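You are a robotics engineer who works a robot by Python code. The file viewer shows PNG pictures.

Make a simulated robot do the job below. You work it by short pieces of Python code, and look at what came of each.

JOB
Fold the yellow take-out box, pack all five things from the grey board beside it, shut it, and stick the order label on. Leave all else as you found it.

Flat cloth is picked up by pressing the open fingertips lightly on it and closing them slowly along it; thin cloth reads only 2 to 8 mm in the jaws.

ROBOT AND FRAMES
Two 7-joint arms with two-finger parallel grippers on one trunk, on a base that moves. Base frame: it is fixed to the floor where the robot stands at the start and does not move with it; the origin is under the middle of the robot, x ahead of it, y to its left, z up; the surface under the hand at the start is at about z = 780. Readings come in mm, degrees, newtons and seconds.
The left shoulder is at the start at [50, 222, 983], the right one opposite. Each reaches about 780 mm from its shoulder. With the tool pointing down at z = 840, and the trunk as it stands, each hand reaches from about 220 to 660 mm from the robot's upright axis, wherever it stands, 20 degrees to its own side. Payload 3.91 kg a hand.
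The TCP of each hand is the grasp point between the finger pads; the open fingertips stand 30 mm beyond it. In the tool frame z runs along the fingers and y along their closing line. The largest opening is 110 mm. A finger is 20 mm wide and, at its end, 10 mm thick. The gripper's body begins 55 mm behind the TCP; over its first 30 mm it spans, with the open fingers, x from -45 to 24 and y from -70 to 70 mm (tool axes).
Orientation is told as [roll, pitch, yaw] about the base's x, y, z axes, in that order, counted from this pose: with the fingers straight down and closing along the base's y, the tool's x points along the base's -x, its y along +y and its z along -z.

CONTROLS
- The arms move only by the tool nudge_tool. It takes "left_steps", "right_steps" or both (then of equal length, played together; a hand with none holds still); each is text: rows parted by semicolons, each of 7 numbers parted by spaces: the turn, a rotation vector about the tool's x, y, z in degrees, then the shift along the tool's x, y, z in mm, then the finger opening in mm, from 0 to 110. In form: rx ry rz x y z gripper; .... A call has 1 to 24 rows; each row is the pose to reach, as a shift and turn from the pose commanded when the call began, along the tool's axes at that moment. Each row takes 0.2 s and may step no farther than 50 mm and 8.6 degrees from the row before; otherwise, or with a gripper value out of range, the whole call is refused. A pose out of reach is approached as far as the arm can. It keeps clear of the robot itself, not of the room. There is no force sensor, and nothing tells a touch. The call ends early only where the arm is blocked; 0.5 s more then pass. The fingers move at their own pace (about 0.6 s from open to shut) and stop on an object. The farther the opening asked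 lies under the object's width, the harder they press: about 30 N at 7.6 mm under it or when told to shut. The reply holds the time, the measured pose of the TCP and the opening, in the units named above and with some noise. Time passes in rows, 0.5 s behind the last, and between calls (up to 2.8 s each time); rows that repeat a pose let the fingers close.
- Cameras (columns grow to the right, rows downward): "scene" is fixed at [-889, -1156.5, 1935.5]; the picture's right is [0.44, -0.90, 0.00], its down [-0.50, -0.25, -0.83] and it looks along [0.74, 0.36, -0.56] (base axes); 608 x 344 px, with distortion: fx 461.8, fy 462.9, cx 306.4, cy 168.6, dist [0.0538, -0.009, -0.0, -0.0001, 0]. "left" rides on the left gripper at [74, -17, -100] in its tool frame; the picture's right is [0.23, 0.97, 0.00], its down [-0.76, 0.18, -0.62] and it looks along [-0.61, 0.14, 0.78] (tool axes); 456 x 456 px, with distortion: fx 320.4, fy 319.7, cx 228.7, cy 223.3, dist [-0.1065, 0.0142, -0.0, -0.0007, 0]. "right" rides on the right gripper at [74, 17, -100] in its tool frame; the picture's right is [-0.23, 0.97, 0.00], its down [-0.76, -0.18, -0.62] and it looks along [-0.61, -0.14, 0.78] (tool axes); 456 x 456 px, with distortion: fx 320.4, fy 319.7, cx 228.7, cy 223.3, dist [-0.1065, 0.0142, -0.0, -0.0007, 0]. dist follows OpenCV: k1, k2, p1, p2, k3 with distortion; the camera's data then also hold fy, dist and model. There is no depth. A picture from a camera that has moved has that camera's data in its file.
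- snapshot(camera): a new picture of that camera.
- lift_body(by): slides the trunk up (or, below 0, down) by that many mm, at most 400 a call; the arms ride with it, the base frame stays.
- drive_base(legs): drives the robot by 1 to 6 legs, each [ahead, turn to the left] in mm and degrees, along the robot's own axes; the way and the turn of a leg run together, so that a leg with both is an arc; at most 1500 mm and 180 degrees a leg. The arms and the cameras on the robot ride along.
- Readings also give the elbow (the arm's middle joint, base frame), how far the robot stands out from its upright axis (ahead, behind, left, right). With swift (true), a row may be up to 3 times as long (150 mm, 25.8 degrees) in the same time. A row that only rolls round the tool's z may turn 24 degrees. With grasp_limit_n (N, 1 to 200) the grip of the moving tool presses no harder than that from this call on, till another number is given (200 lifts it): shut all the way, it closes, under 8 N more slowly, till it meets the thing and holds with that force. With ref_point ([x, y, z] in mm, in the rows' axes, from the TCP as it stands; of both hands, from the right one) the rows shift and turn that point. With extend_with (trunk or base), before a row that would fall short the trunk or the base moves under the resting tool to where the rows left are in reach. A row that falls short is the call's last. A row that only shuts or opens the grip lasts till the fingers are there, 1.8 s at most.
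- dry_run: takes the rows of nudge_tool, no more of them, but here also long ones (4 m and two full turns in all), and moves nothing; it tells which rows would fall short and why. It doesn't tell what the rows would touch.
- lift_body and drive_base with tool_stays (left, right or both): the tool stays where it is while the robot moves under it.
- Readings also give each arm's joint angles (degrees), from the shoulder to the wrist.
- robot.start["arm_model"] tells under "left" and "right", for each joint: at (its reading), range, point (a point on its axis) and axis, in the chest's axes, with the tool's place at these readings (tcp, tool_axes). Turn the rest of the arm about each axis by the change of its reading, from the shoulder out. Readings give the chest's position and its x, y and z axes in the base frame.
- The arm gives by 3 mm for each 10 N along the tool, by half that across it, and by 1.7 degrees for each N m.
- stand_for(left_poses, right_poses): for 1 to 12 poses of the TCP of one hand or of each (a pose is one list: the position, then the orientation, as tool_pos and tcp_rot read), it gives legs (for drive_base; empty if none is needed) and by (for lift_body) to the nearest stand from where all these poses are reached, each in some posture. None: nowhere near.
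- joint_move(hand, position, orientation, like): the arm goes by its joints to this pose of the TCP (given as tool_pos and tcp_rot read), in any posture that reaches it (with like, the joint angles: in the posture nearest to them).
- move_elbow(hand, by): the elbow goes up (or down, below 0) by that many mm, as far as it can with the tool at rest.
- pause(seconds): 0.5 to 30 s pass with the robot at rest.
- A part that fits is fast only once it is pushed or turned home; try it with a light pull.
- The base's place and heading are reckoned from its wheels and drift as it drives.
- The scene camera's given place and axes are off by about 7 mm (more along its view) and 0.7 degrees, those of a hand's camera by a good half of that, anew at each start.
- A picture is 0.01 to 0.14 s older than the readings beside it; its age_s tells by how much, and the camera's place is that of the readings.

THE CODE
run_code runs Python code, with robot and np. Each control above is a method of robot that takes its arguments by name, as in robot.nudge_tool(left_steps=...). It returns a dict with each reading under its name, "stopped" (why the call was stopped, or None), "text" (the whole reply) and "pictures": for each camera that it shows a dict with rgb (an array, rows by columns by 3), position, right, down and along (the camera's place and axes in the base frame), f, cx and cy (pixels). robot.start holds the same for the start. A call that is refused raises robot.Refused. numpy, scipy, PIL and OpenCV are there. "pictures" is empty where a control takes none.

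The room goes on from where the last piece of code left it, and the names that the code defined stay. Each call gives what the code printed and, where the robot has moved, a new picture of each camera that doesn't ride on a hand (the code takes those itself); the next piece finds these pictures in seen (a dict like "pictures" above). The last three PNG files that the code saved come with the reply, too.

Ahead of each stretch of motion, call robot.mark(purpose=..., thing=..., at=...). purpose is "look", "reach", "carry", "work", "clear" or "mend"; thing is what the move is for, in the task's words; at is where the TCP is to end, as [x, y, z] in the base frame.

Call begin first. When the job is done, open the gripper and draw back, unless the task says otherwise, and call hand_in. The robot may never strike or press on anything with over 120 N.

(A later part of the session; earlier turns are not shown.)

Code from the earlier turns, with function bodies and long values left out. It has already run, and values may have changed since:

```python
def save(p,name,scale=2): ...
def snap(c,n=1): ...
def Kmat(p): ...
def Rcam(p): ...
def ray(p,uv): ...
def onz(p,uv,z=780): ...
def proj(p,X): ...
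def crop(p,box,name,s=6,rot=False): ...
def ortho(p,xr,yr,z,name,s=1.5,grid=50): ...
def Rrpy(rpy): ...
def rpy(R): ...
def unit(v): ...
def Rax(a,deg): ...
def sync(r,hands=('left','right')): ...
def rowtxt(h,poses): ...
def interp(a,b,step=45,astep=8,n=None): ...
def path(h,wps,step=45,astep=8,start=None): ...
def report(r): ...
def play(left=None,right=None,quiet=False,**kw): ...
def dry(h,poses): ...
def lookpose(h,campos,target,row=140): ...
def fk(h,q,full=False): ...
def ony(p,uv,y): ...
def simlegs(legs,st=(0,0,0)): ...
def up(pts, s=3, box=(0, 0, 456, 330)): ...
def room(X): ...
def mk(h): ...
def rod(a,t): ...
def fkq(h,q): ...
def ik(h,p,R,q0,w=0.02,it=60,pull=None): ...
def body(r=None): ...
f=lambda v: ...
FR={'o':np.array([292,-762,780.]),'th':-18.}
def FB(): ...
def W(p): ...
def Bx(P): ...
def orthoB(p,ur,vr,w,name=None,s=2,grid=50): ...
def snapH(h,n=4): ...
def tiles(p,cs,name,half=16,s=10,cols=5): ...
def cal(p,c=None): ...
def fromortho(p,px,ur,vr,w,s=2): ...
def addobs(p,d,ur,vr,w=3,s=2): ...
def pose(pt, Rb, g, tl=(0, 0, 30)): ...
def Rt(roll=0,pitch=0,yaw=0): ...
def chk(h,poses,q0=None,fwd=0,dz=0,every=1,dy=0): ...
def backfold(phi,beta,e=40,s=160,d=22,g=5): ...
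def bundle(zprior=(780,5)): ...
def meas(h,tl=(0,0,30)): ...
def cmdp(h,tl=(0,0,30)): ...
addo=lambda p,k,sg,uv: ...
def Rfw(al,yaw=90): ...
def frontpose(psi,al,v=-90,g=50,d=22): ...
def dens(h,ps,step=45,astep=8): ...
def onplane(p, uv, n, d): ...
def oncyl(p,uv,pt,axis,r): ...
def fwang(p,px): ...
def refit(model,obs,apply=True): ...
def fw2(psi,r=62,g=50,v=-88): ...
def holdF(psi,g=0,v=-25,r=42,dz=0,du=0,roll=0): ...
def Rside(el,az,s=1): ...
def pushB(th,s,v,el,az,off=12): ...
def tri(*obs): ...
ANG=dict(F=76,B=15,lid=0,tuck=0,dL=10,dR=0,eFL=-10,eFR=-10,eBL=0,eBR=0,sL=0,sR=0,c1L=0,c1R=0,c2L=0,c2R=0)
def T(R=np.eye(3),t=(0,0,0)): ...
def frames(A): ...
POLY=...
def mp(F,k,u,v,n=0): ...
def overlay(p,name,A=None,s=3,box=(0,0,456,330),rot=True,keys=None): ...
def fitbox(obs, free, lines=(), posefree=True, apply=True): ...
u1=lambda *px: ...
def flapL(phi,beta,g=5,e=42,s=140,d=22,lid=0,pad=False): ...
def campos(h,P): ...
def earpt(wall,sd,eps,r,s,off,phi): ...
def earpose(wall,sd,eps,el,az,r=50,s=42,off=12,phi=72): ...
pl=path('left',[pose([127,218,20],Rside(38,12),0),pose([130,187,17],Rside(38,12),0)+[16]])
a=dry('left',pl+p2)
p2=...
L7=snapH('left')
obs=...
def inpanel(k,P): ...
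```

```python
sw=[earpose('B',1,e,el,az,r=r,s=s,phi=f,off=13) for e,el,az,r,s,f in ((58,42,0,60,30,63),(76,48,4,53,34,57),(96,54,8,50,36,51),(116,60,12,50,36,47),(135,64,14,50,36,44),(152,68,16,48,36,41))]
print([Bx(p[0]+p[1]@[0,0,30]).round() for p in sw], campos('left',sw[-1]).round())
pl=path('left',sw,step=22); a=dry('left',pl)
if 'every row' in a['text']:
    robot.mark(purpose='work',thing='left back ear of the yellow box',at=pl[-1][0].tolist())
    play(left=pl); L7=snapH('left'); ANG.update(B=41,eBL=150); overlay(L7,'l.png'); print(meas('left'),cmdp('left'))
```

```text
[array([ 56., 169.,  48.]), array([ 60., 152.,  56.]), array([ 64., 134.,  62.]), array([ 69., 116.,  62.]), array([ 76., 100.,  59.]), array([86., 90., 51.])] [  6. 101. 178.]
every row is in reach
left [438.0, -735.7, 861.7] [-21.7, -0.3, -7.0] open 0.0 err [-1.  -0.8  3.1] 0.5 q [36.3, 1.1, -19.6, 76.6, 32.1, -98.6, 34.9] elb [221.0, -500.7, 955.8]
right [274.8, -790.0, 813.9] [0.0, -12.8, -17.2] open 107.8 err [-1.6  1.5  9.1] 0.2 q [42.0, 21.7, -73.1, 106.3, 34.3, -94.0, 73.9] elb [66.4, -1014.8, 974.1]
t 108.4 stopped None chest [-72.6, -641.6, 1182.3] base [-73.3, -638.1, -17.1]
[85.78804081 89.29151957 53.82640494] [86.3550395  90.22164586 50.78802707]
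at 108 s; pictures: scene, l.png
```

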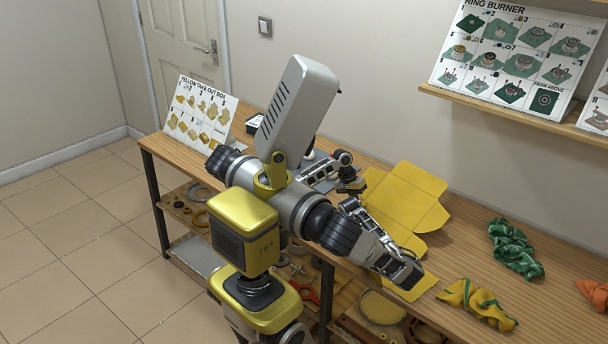

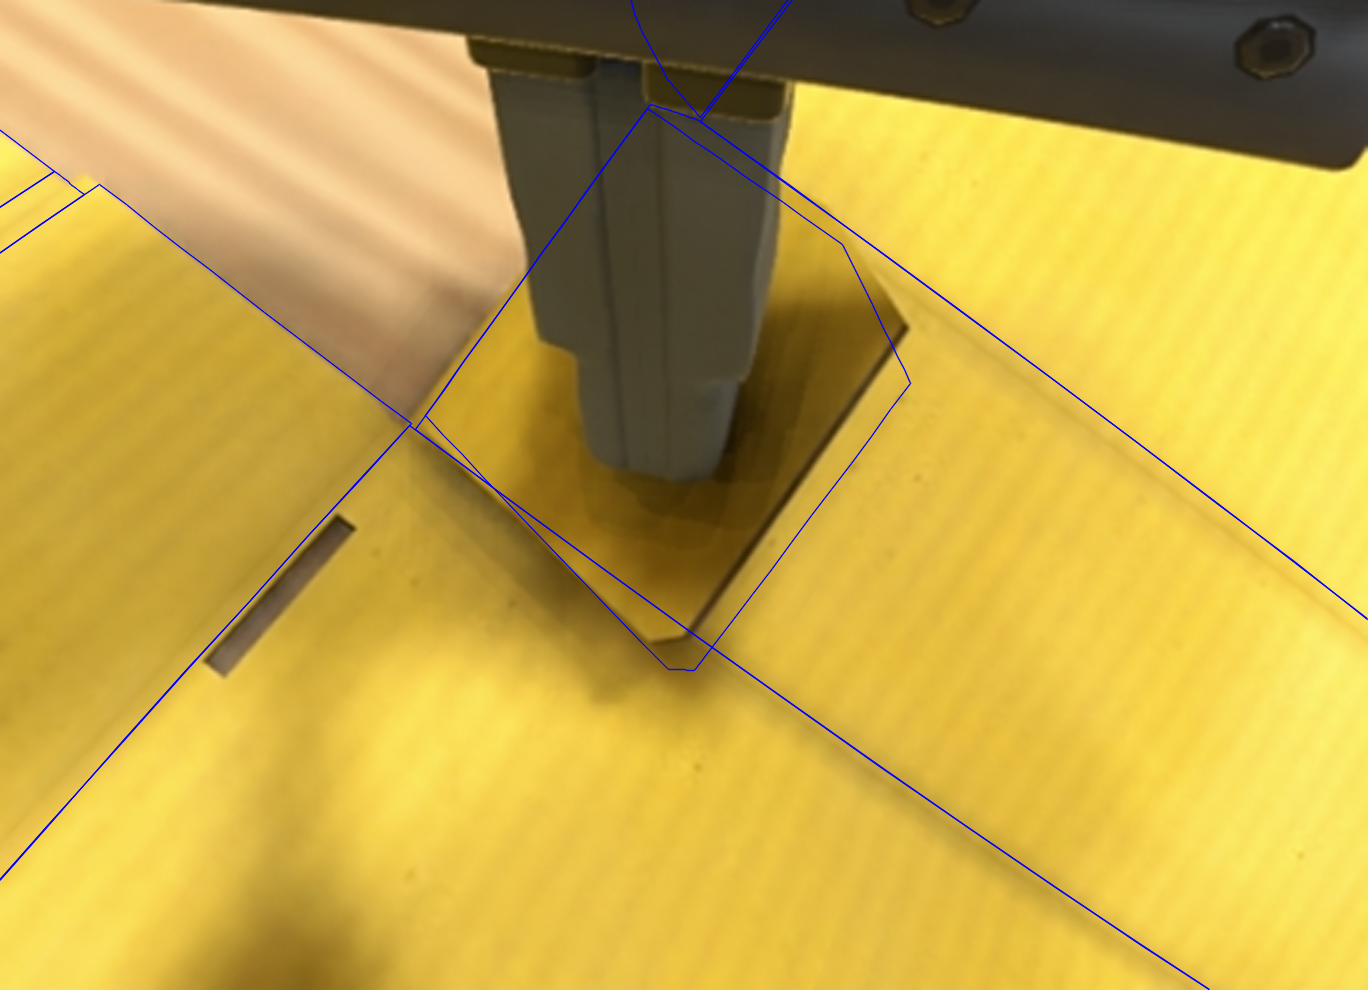

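```python
back=[earpose('B',1,e,el,az,r=r,s=s,phi=f,off=16) for e,el,az,r,s,f in ((125,64,14,54,36,45),(95,58,14,60,34,49),(66,54,16,72,30,50))]
ent=[pose([-30,228,72],Rside(50,20),0),pose([-118,228,56],Rside(50,25),0),earpose('F',1,-10,52,25,r=56,s=52,phi=74,off=24)+[25]]
sw=[earpose('F',1,e,el,az,r=r,s=s,phi=f,off=12) for e,el,az,r,s,f in ((-5,52,24,56,50,80),(15,52,20,55,50,87),(40,52,15,53,48,86),(65,53,10,52,46,81),(90,54,7,51,45,74),(112,55,5,50,45,69),(133,56,5,50,45,65),(152,57,5,48,45,62))]
pl=path('left',back+ent,step=40); p2=path('left',sw,step=24,start=pl[-1])
print(Bx(pl[-1][0]+pl[-1][1]@[0,0,30]).round(),[Bx(p[0]+p[1]@[0,0,30]).round() for p in sw])
a=dry('left',pl+p2)
if 'every row' in a['text']:
    robot.mark(purpose='reach',thing='left front ear of the yellow box',at=pl[-1][0].tolist())
    play(left=pl); L7=snapH('left'); ANG.update(B=48,eBL=73); overlay(L7,'l.png'); print(meas('left'),cmdp('left'))
```

```text
[-128.  177.   42.] [array([-107.,  181.,   48.]), array([-81., 183.,  52.]), array([-60., 175.,  51.]), array([-47., 159.,  54.]), array([-45., 138.,  59.]), array([-50., 119.,  62.]), array([-60., 101.,  61.]), array([-73.,  90.,  57.])]
every row is in reach
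left [270.4, -559.6, 850.6] [-38.0, -0.5, 2.6] open 0.0 err [-2.8  4.7  4.7] 0.6 q [-15.4, 18.0, 5.8, 128.7, 53.7, -92.8, 34.5] elb [16.7, -334.8, 903.8]
right [275.5, -793.6, 813.9] [0.0, -13.5, -17.2] open 107.8 err [-0.9 -2.1  9.1] 0.5 q [42.1, 22.1, -73.0, 106.2, 33.9, -93.5, 73.5] elb [71.6, -1014.2, 973.6]
t 111.3 stopped None chest [-74.4, -641.3, 1183.2] base [-73.4, -638.0, -17.1]
[-131.95212432  180.85857006   46.96057754] [-127.90052894  177.4816779    42.29043309]
at 111 s; pictures: scene, l.png
```

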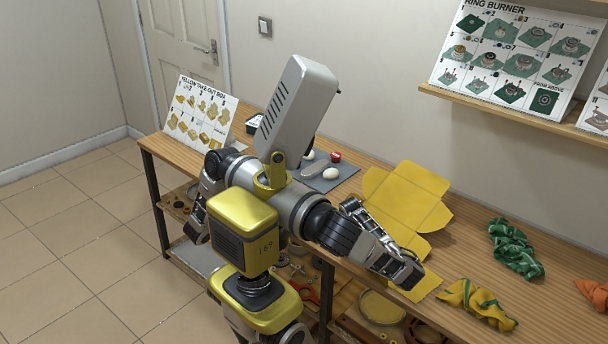

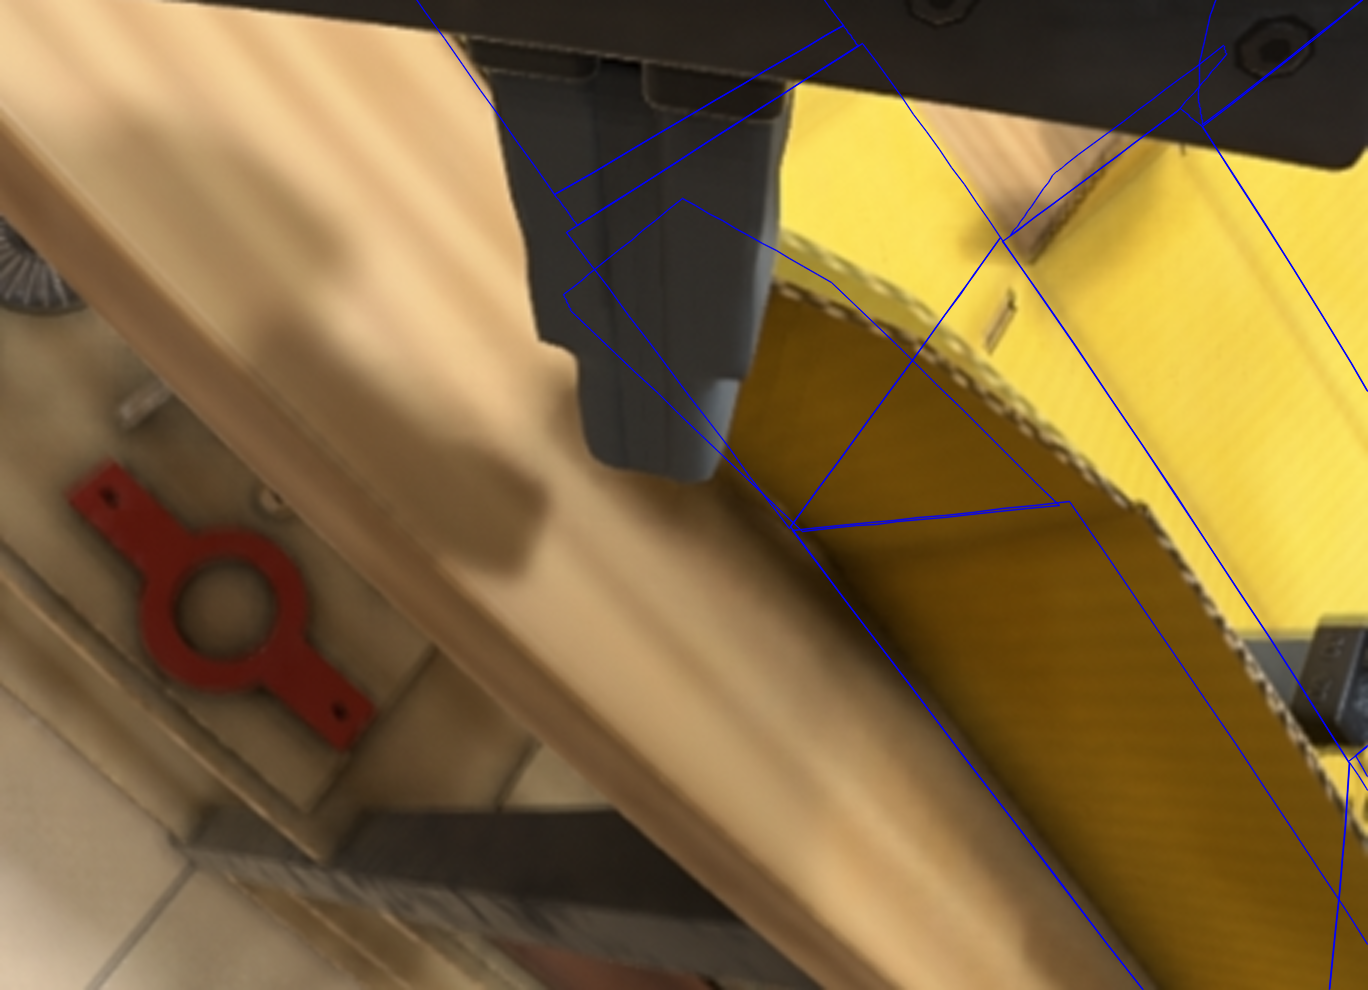

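```python
robot.mark(purpose='mend',thing='left front ear of the yellow box')
play(left=path('left',[pose([-130,190,58],Rside(56,25),0)],step=12))
L7=snapH('left',3); R4=snapH('right',3); crop(L7,(0,0,456,330),'l.png',3,rot=True); crop(R4,(0,0,456,330),'r.png',3,rot=True); print(meas('left'),cmdp('left'))
```

```text
left [276.5, -554.4, 862.5] [-34.0, -0.1, 2.3] open 0.0 err [ 0.4 -0.8 -0.4] 0.1 q [-12.1, 19.0, 5.5, 130.3, 52.1, -98.3, 38.1] elb [33.4, -336.6, 905.6]
right [275.5, -793.6, 813.9] [0.0, -13.4, -17.2] open 107.8 err [-0.9 -2.1  9.1] 0.4 q [42.2, 22.0, -73.0, 106.3, 33.9, -93.7, 73.6] elb [71.5, -1016.3, 974.0]
t 112.2 stopped None chest [-73.6, -643.1, 1181.2] base [-73.3, -638.1, -17.1]
[-129.29157723  189.43718994   57.6289107 ] [-130.  190.   58.]
at 112 s; pictures: scene, l.png, r.png
```

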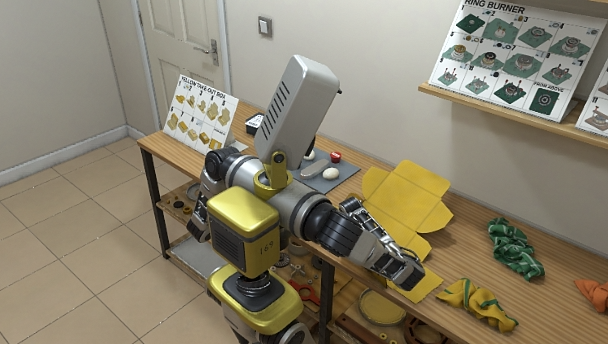

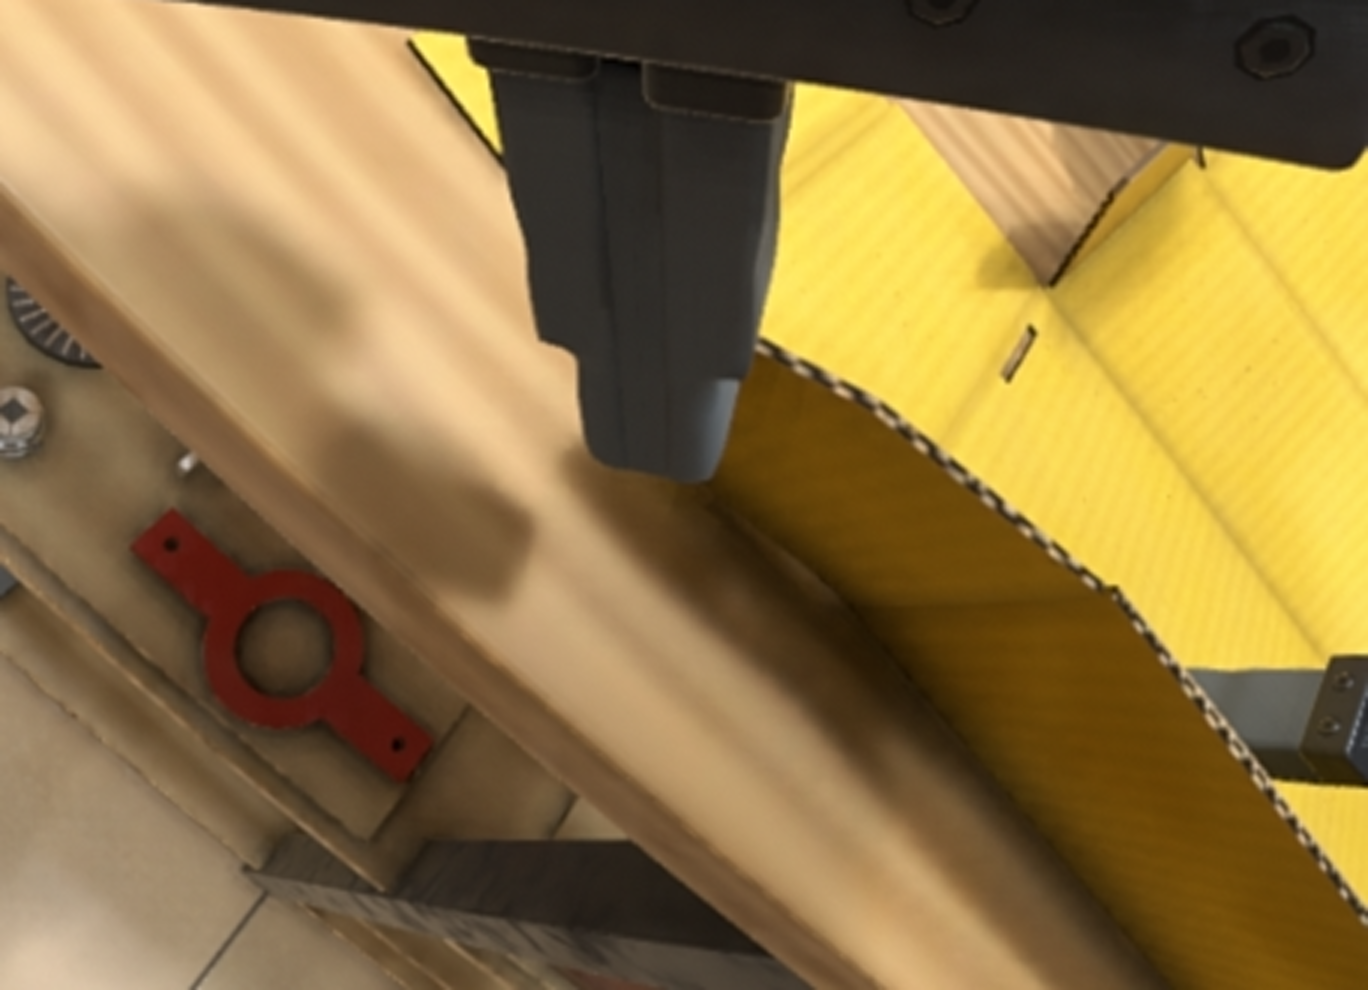

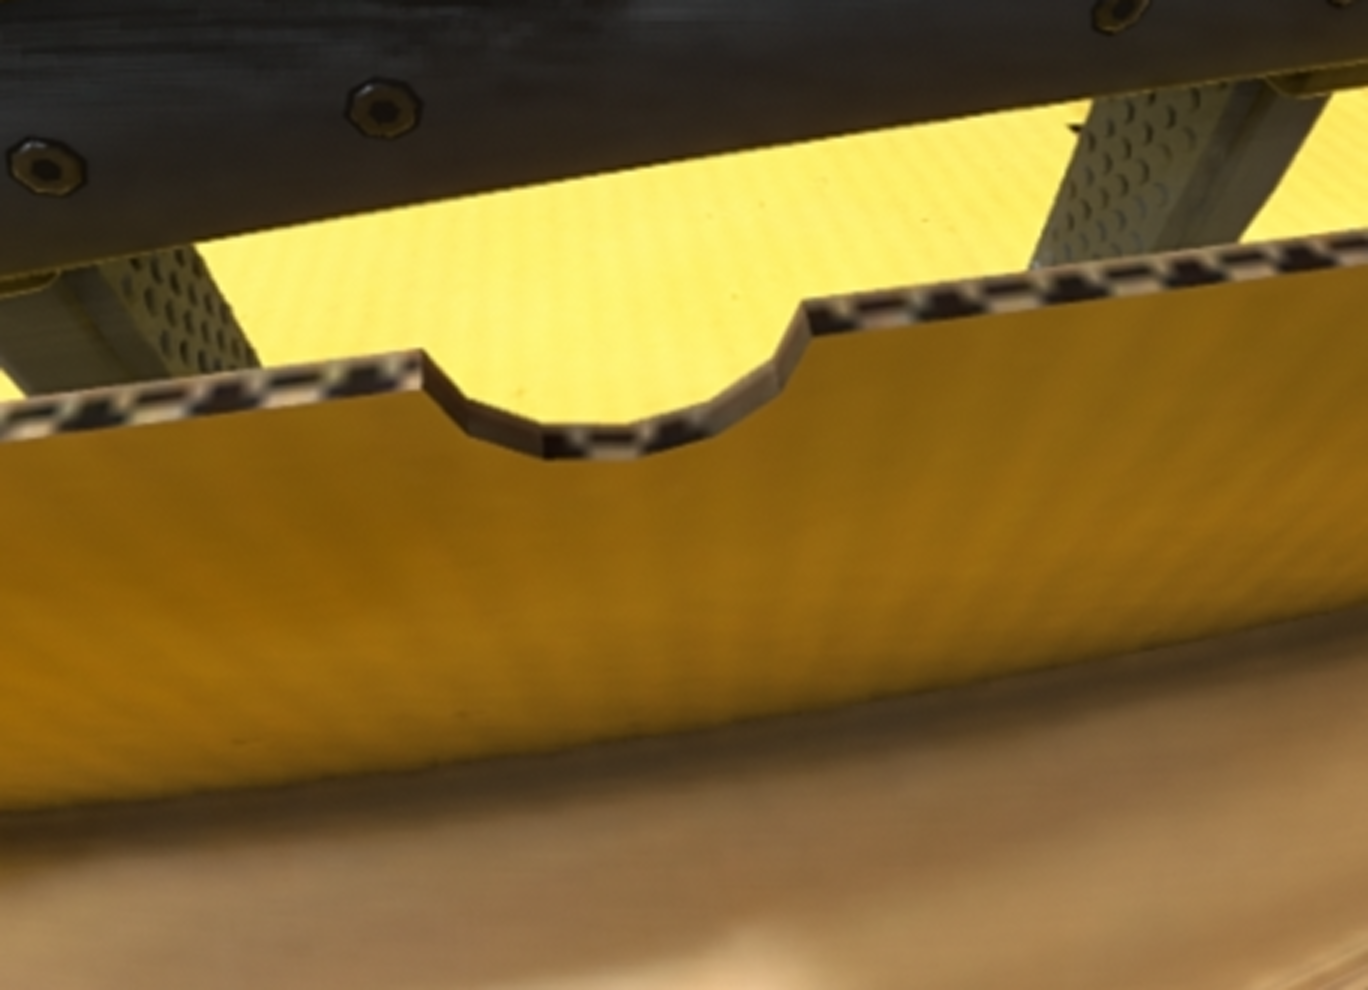

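```python
print(POLY)
obs=[(R4,u1(420,350),'F',(-162.5,11,1.5)),(R4,u1(803,300),'F',(-162.5,-11,1.5)),(R4,u1(1073,125),'base',(59.5,-122.5,1.5)),
(L7,u1(1032,326),'base',(59.5,122.5,1.5)),(L7,u1(1008,380),'base',(26.5,122.5,1.5))]
lines=[(R4,u1(5,402),'F',(-162.5,100,1.5),(-162.5,-100,1.5)),(R4,u1(1360,230),'F',(-162.5,100,1.5),(-162.5,-100,1.5)),
(R4,u1(5,812),'F',(-81.5,100,-1.5),(-81.5,-100,-1.5)),(R4,u1(1360,608),'F',(-81.5,100,-1.5),(-81.5,-100,-1.5))]
fitbox(obs,['F'],lines,apply=False)
overlay(L7,'a.png'); overlay(R4,'b.png')
```

```text
{'base': [(-81.5, -128), (81.5, -128), (81.5, 128), (-81.5, 128)], 'F': [(-81.5, -127), (-162.5, -127), (-162.5, -11), (-153, 0), (-162.5, 11), (-162.5, 127), (-81.5, 127)], 'B': [(81.5, -126.5), (161, -126.5), (164, -117), (164, 117), (161, 126.5), (81.5, 126.5)], 'lid': [(164, -116.5), (321, -116.5), (321, 116.5), (164, 116.5)], 'tuck': [(321, -111), (378, -110), (391, -104), (396, -90), (396, 90), (391, 104), (378, 110), (321, 111)], 'dL': [(164.5, 117), (166, 127), (171, 139), (181, 152), (196, 166), (213, 178), (233, 189.5), (289, 189.5), (314, 117)], 'eBL': [(85, 126.5), (85, 198), (88, 201.5), (145, 201.5), (157.6, 177.8), (160, 126.5)], 'eFL': [(-85, 126.5), (-85, 198), (-88, 201.5), (-145, 201.5), (-157.6, 177.8), (-160, 126.5)], 'sL': [(-82, 128), (82, 128), (82, 211), (-82, 211)], 'c1L': [(-78, 211), (78, 211), (78, 219.5), (-78, 219.5)], 'c2L': [(-78, 219.5), (78, 219.5), (75.2, 298), (-75.2, 298)], 'dR': [(164.5, -117), (166, -127), (171, -139), (181, -152), (196, -166), (213, -178), (233, -189.5), (289, -189.5), (314, -117)], 'eBR': [(85, -126.5), (85, -198), (88, -201.5), (145, -201.5), (157.6, -177.8), (160, -126.5)], 'eFR': [(-85, -126.5), (-85, -198), (-88, -201.5), (-145, -201.5), (-157.6, -177.8), (-160, -126.5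)], 'sR': [(-82, -128), (82, -128), (82, -211), (-82, -211)], 'c1R': [(-78, -211), (78, -211), (78, -219.5), (-78, -219.5)], 'c2R': [(-78, -219.5), (78, -219.5), (75.2, -298), (-75.2, -298)]}
shift [ 5.8 -6.3  0.6] sd [0.6 0.5 0.2] {'F': (75.4, 0.6)} max res 2.9
at 112 s; pictures: a.png, b.png
```

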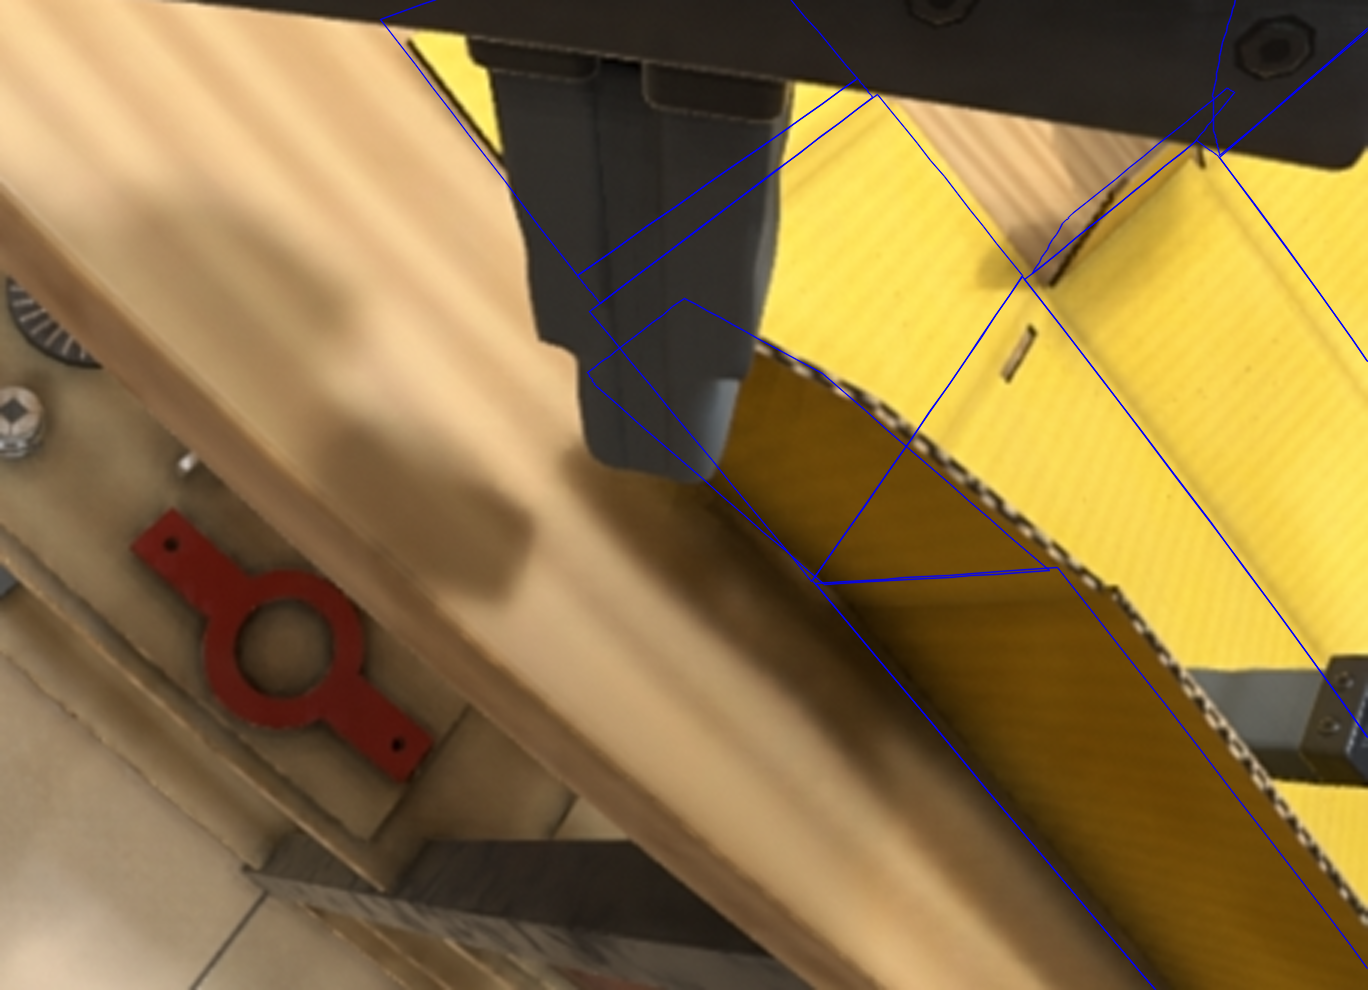

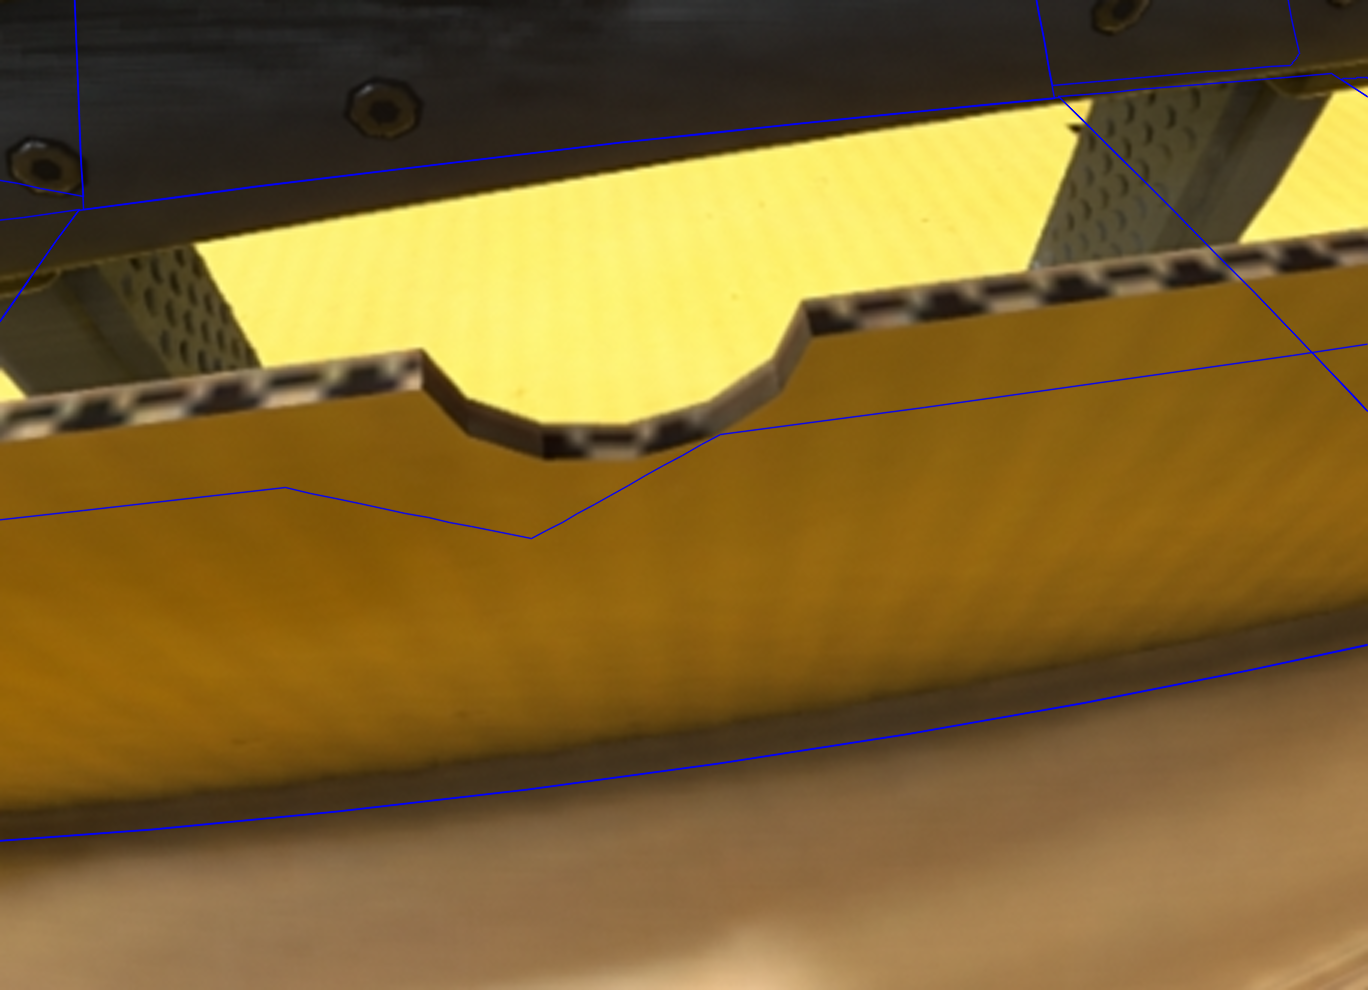

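```python
obs+=[(L7,u1(1113,590),'F',(-162.5,127,1.5)),(L7,u1(1050,287),'base',(81.5,128,1.5))]
obs2=obs+[(L7,u1(862,397),'eFL',(-157.6,177.8,0))]
fitbox(obs2,['F','eFL'],lines,apply=True)
print(FR)
overlay(L7,'a.png'); overlay(R4,'b.png')
print('left tip',meas('left'),'right tip',meas('right'))
phi=ANG['F']
SW=[(-5,56,24,56,56,80),(15,56,20,55,54,87),(40,56,15,53,50,86),(65,56,10,52,48,81),(90,56,7,51,46,74),(112,56,5,50,45,69),(133,56,5,50,45,65),(152,57,5,48,45,62)]
for e,el,az,r,s,ph in SW: print(e,earpt('F',1,e,r,s,12,ph).round())
S=snap('scene',4); crop(S,(330,120,560,300),'c.png',s=5)
```

```text
shift [ 6.1 -7.4  0.5] sd [0.6 0.4 0.2] {'F': (74.9, 0.5), 'eFL': (-11.2, 1.5)} max res 3.2
{'o': array([ 325.89897056, -805.10594511,  780.        ]), 'th': np.float64(-22.231340094839265)}
left tip [-133.57607785  198.13596383   57.6289107 ] right tip [-44.08009446  -7.80793819   4.71672365]
-5 [-108.  181.   54.]
15 [-82. 183.  56.]
40 [-60. 175.  53.]
65 [-47. 159.  55.]
90 [-45. 138.  60.]
112 [-50. 119.  62.]
133 [-60. 101.  61.]
152 [-73.  90.  57.]
at 112 s; pictures: a.png, b.png, c.png
```

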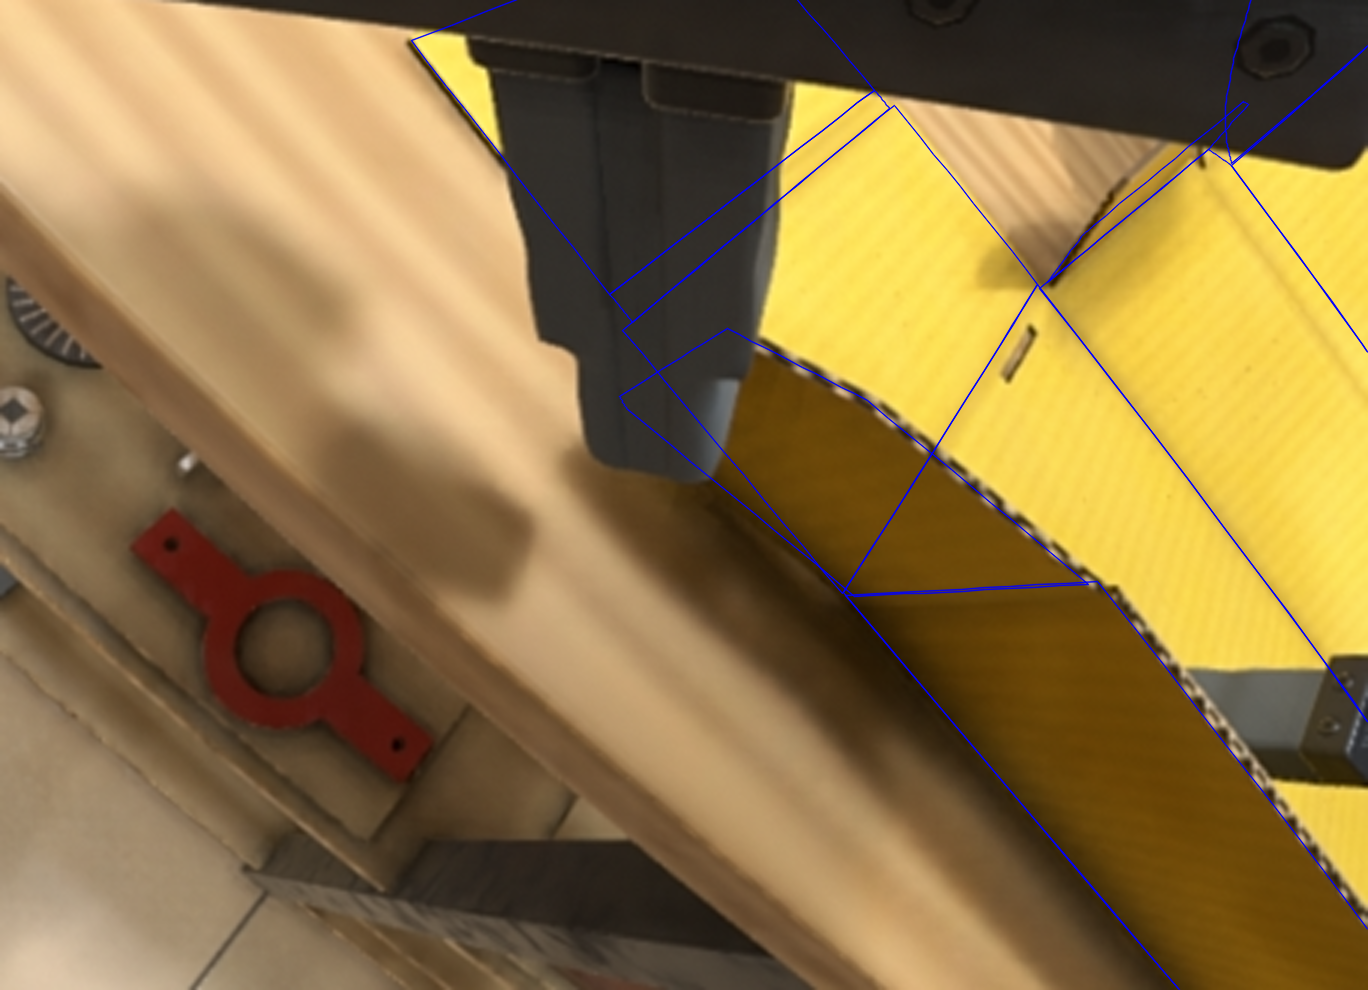

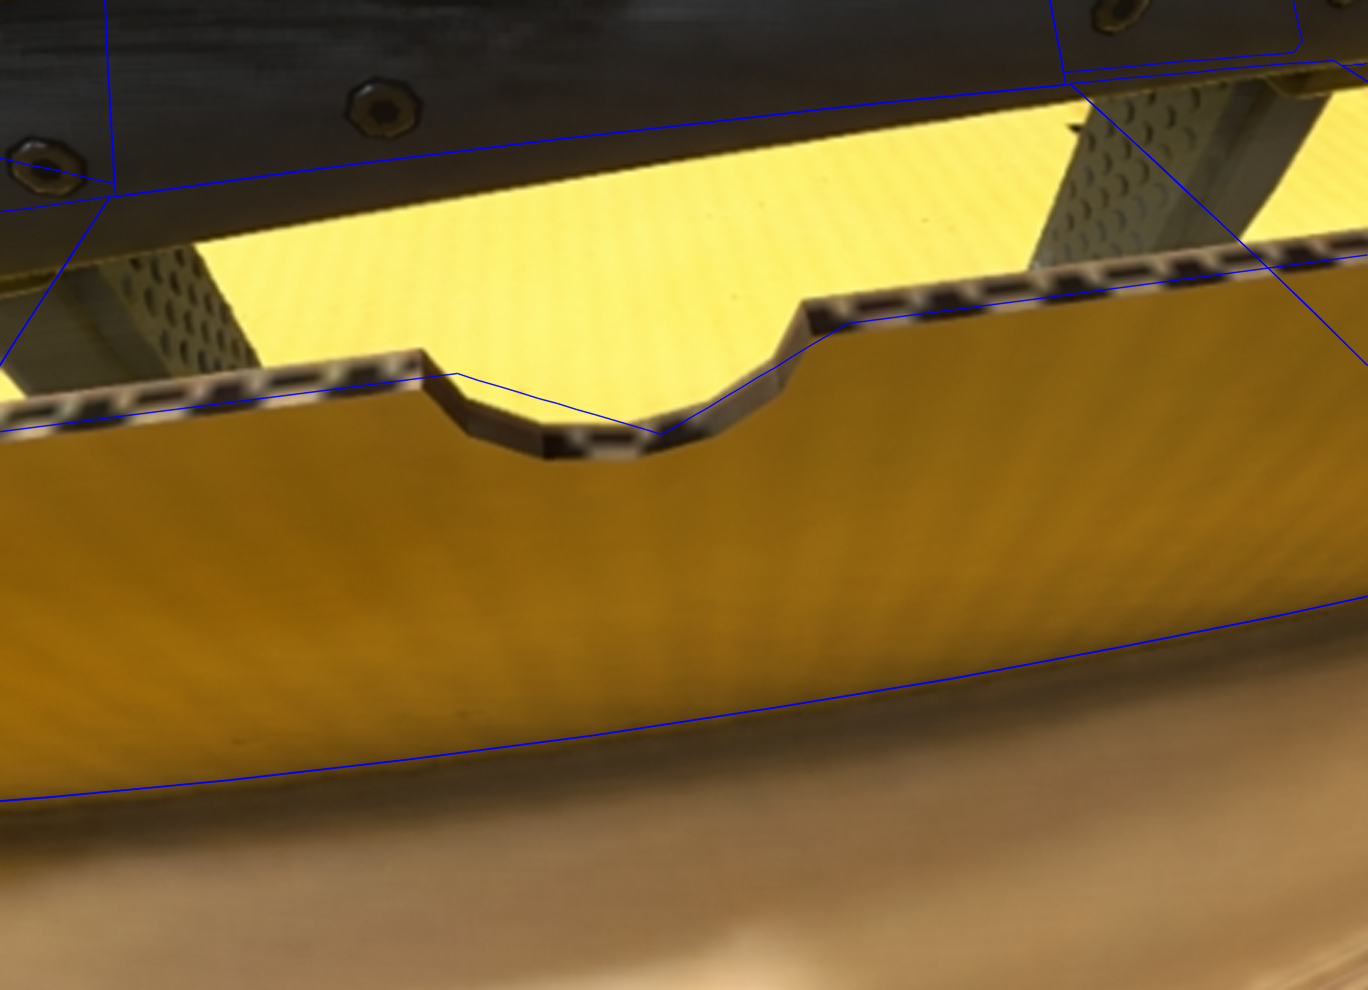

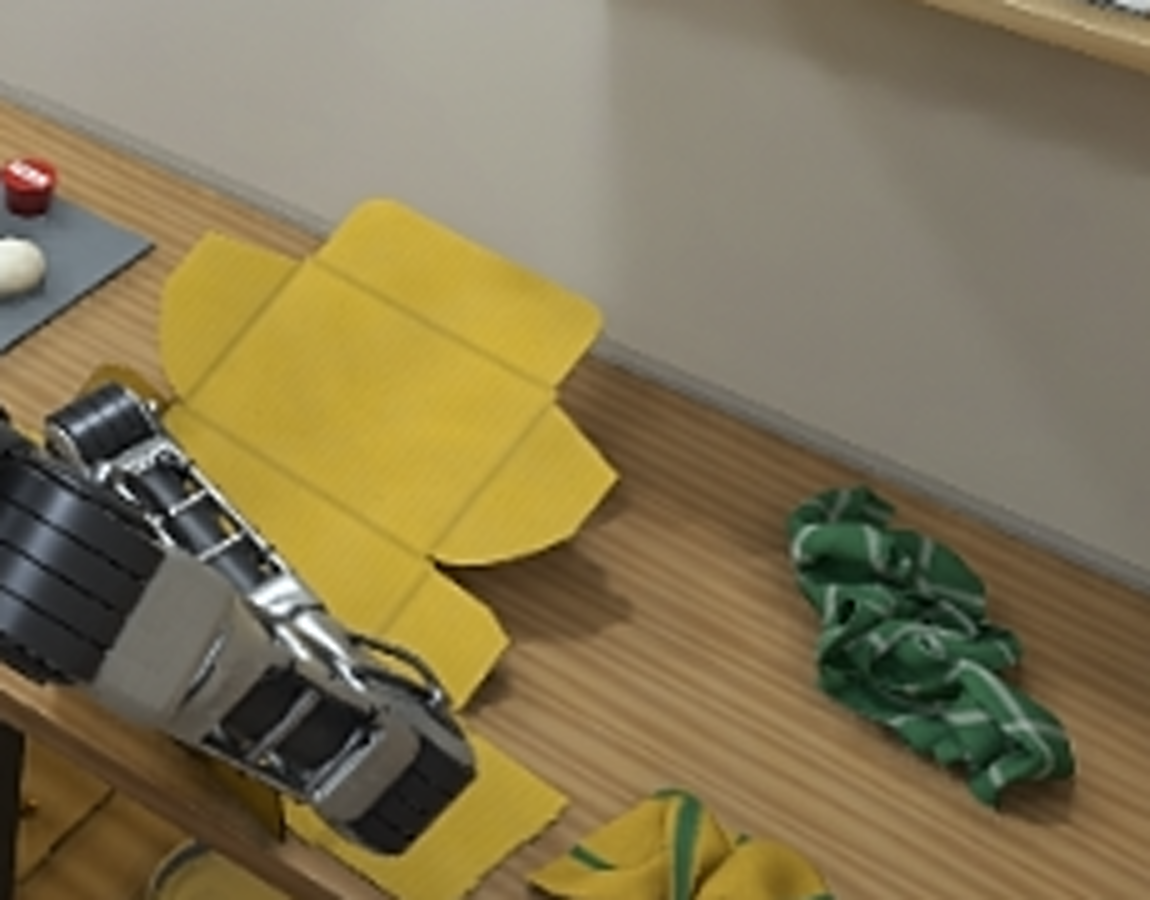

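```python
SW=[(-5,56,24,56,56,80),(15,56,20,55,54,87),(40,56,15,53,50,86),(65,56,10,52,48,81),(90,56,7,51,46,74),(112,56,5,50,45,69),(133,56,5,50,45,65),(150,57,5,48,45,62)]
wp=[earpose('F',1,e,el,az,r,s,12,ph) for e,el,az,r,s,ph in SW]
P=path('left',wp[:4],step=30)
chk('left',path('left',wp,step=30),every=3)
robot.mark(purpose='work',thing='left front ear of the box',at=list(wp[-1][0]))
r=play(left=P)
print(meas('left'),cmdp('left'),meas('right'))
L8=snapH('left',2); overlay(L8,'a.png',A=dict(ANG,eFL=65,F=81))
```

```text
0 [ -9.  21.   2. 128.  52. -96.  40.] err 0.0 0.0 elb [  26.  329. -277.]
3 [  8.  24.  -9. 113.  57. -95.  36.] err 0.0 0.0 elb [ 106.  341. -268.]
6 [ 16.  20. -19. 108.  57. -98.  35.] err 0.0 0.0 elb [ 147.  319. -265.]
8 [ 14.  19. -23. 113.  53. -97.  40.] err 0.0 0.0 elb [ 135.  311. -272.]
left [344.5, -623.1, 862.2] [-34.1, -0.1, -12.4] open 0.0 err [-1.3  0.1  1.8] 0.2 q [11.7, 18.5, -9.5, 108.8, 54.4, -100.7, 31.3] elb [138.6, -379.8, 907.1]
right [275.5, -793.6, 813.9] [-0.1, -13.5, -17.3] open 107.8 err [-0.9 -2.1  9.1] 0.6 q [42.2, 22.0, -73.0, 106.3, 33.9, -93.7, 73.6] elb [71.5, -1016.3, 974.0]
t 113.6 stopped None chest [-73.6, -642.9, 1181.3] base [-73.3, -638.1, -17.1]
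[-48.72856714 158.94918527  57.3582278 ] [-47.4700549  159.35184305  55.48813985] [-44.02381519  -7.86781609   4.72894682]
at 114 s; pictures: scene, a.png
```

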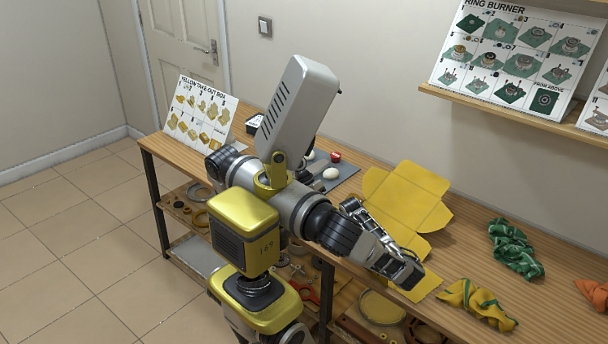

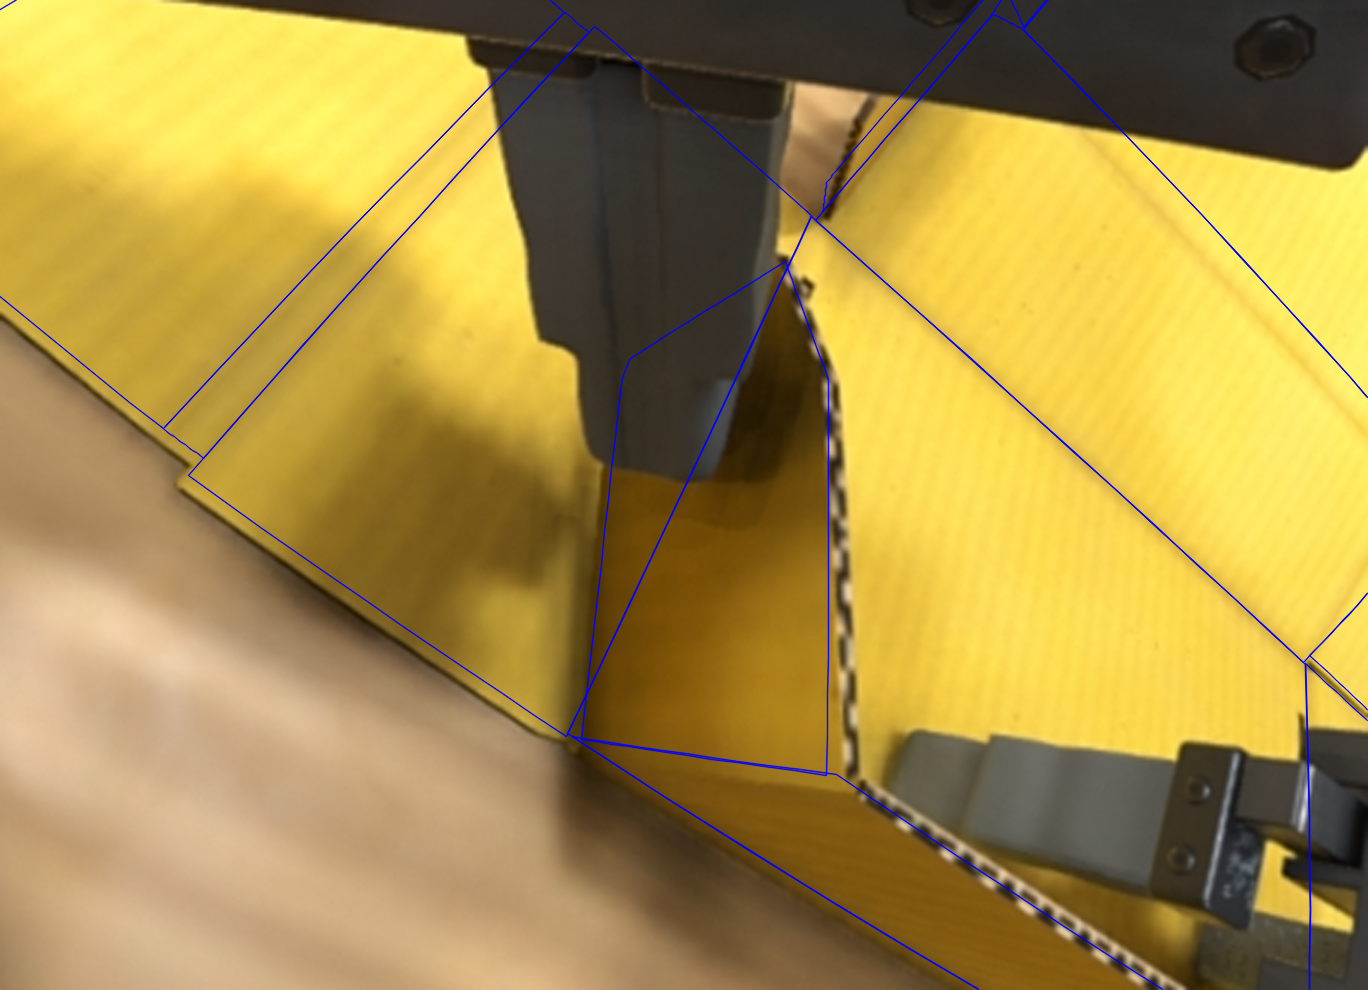

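```python
P=path('left',wp[4:],step=30)
r=play(left=P)
print(meas('left'),cmdp('left'),meas('right'))
L9=snapH('left',2); overlay(L9,'a.png',A=dict(ANG,eFL=150,F=62))
```

```text
left [301.7, -676.9, 866.2] [-32.7, -0.6, -16.9] open 0.0 err [3.4 1.1 3.7] 0.7 q [12.9, 16.6, -21.0, 113.5, 51.0, -99.1, 38.4] elb [140.7, -395.4, 904.4]
right [275.2, -793.4, 813.9] [-0.1, -13.6, -17.3] open 107.8 err [-1.2 -1.9  9.1] 0.7 q [42.1, 22.1, -73.0, 106.5, 33.8, -93.7, 73.8] elb [69.0, -1015.3, 973.4]
t 114.8 stopped None chest [-73.4, -642.2, 1180.8] base [-73.2, -638.0, -17.1]
[-69.13735046  93.4074525   60.95606076] [-72.25961755  90.93078062  57.37885078] [-44.32646977  -7.79181182   4.74121439]
at 115 s; pictures: scene, a.png
```

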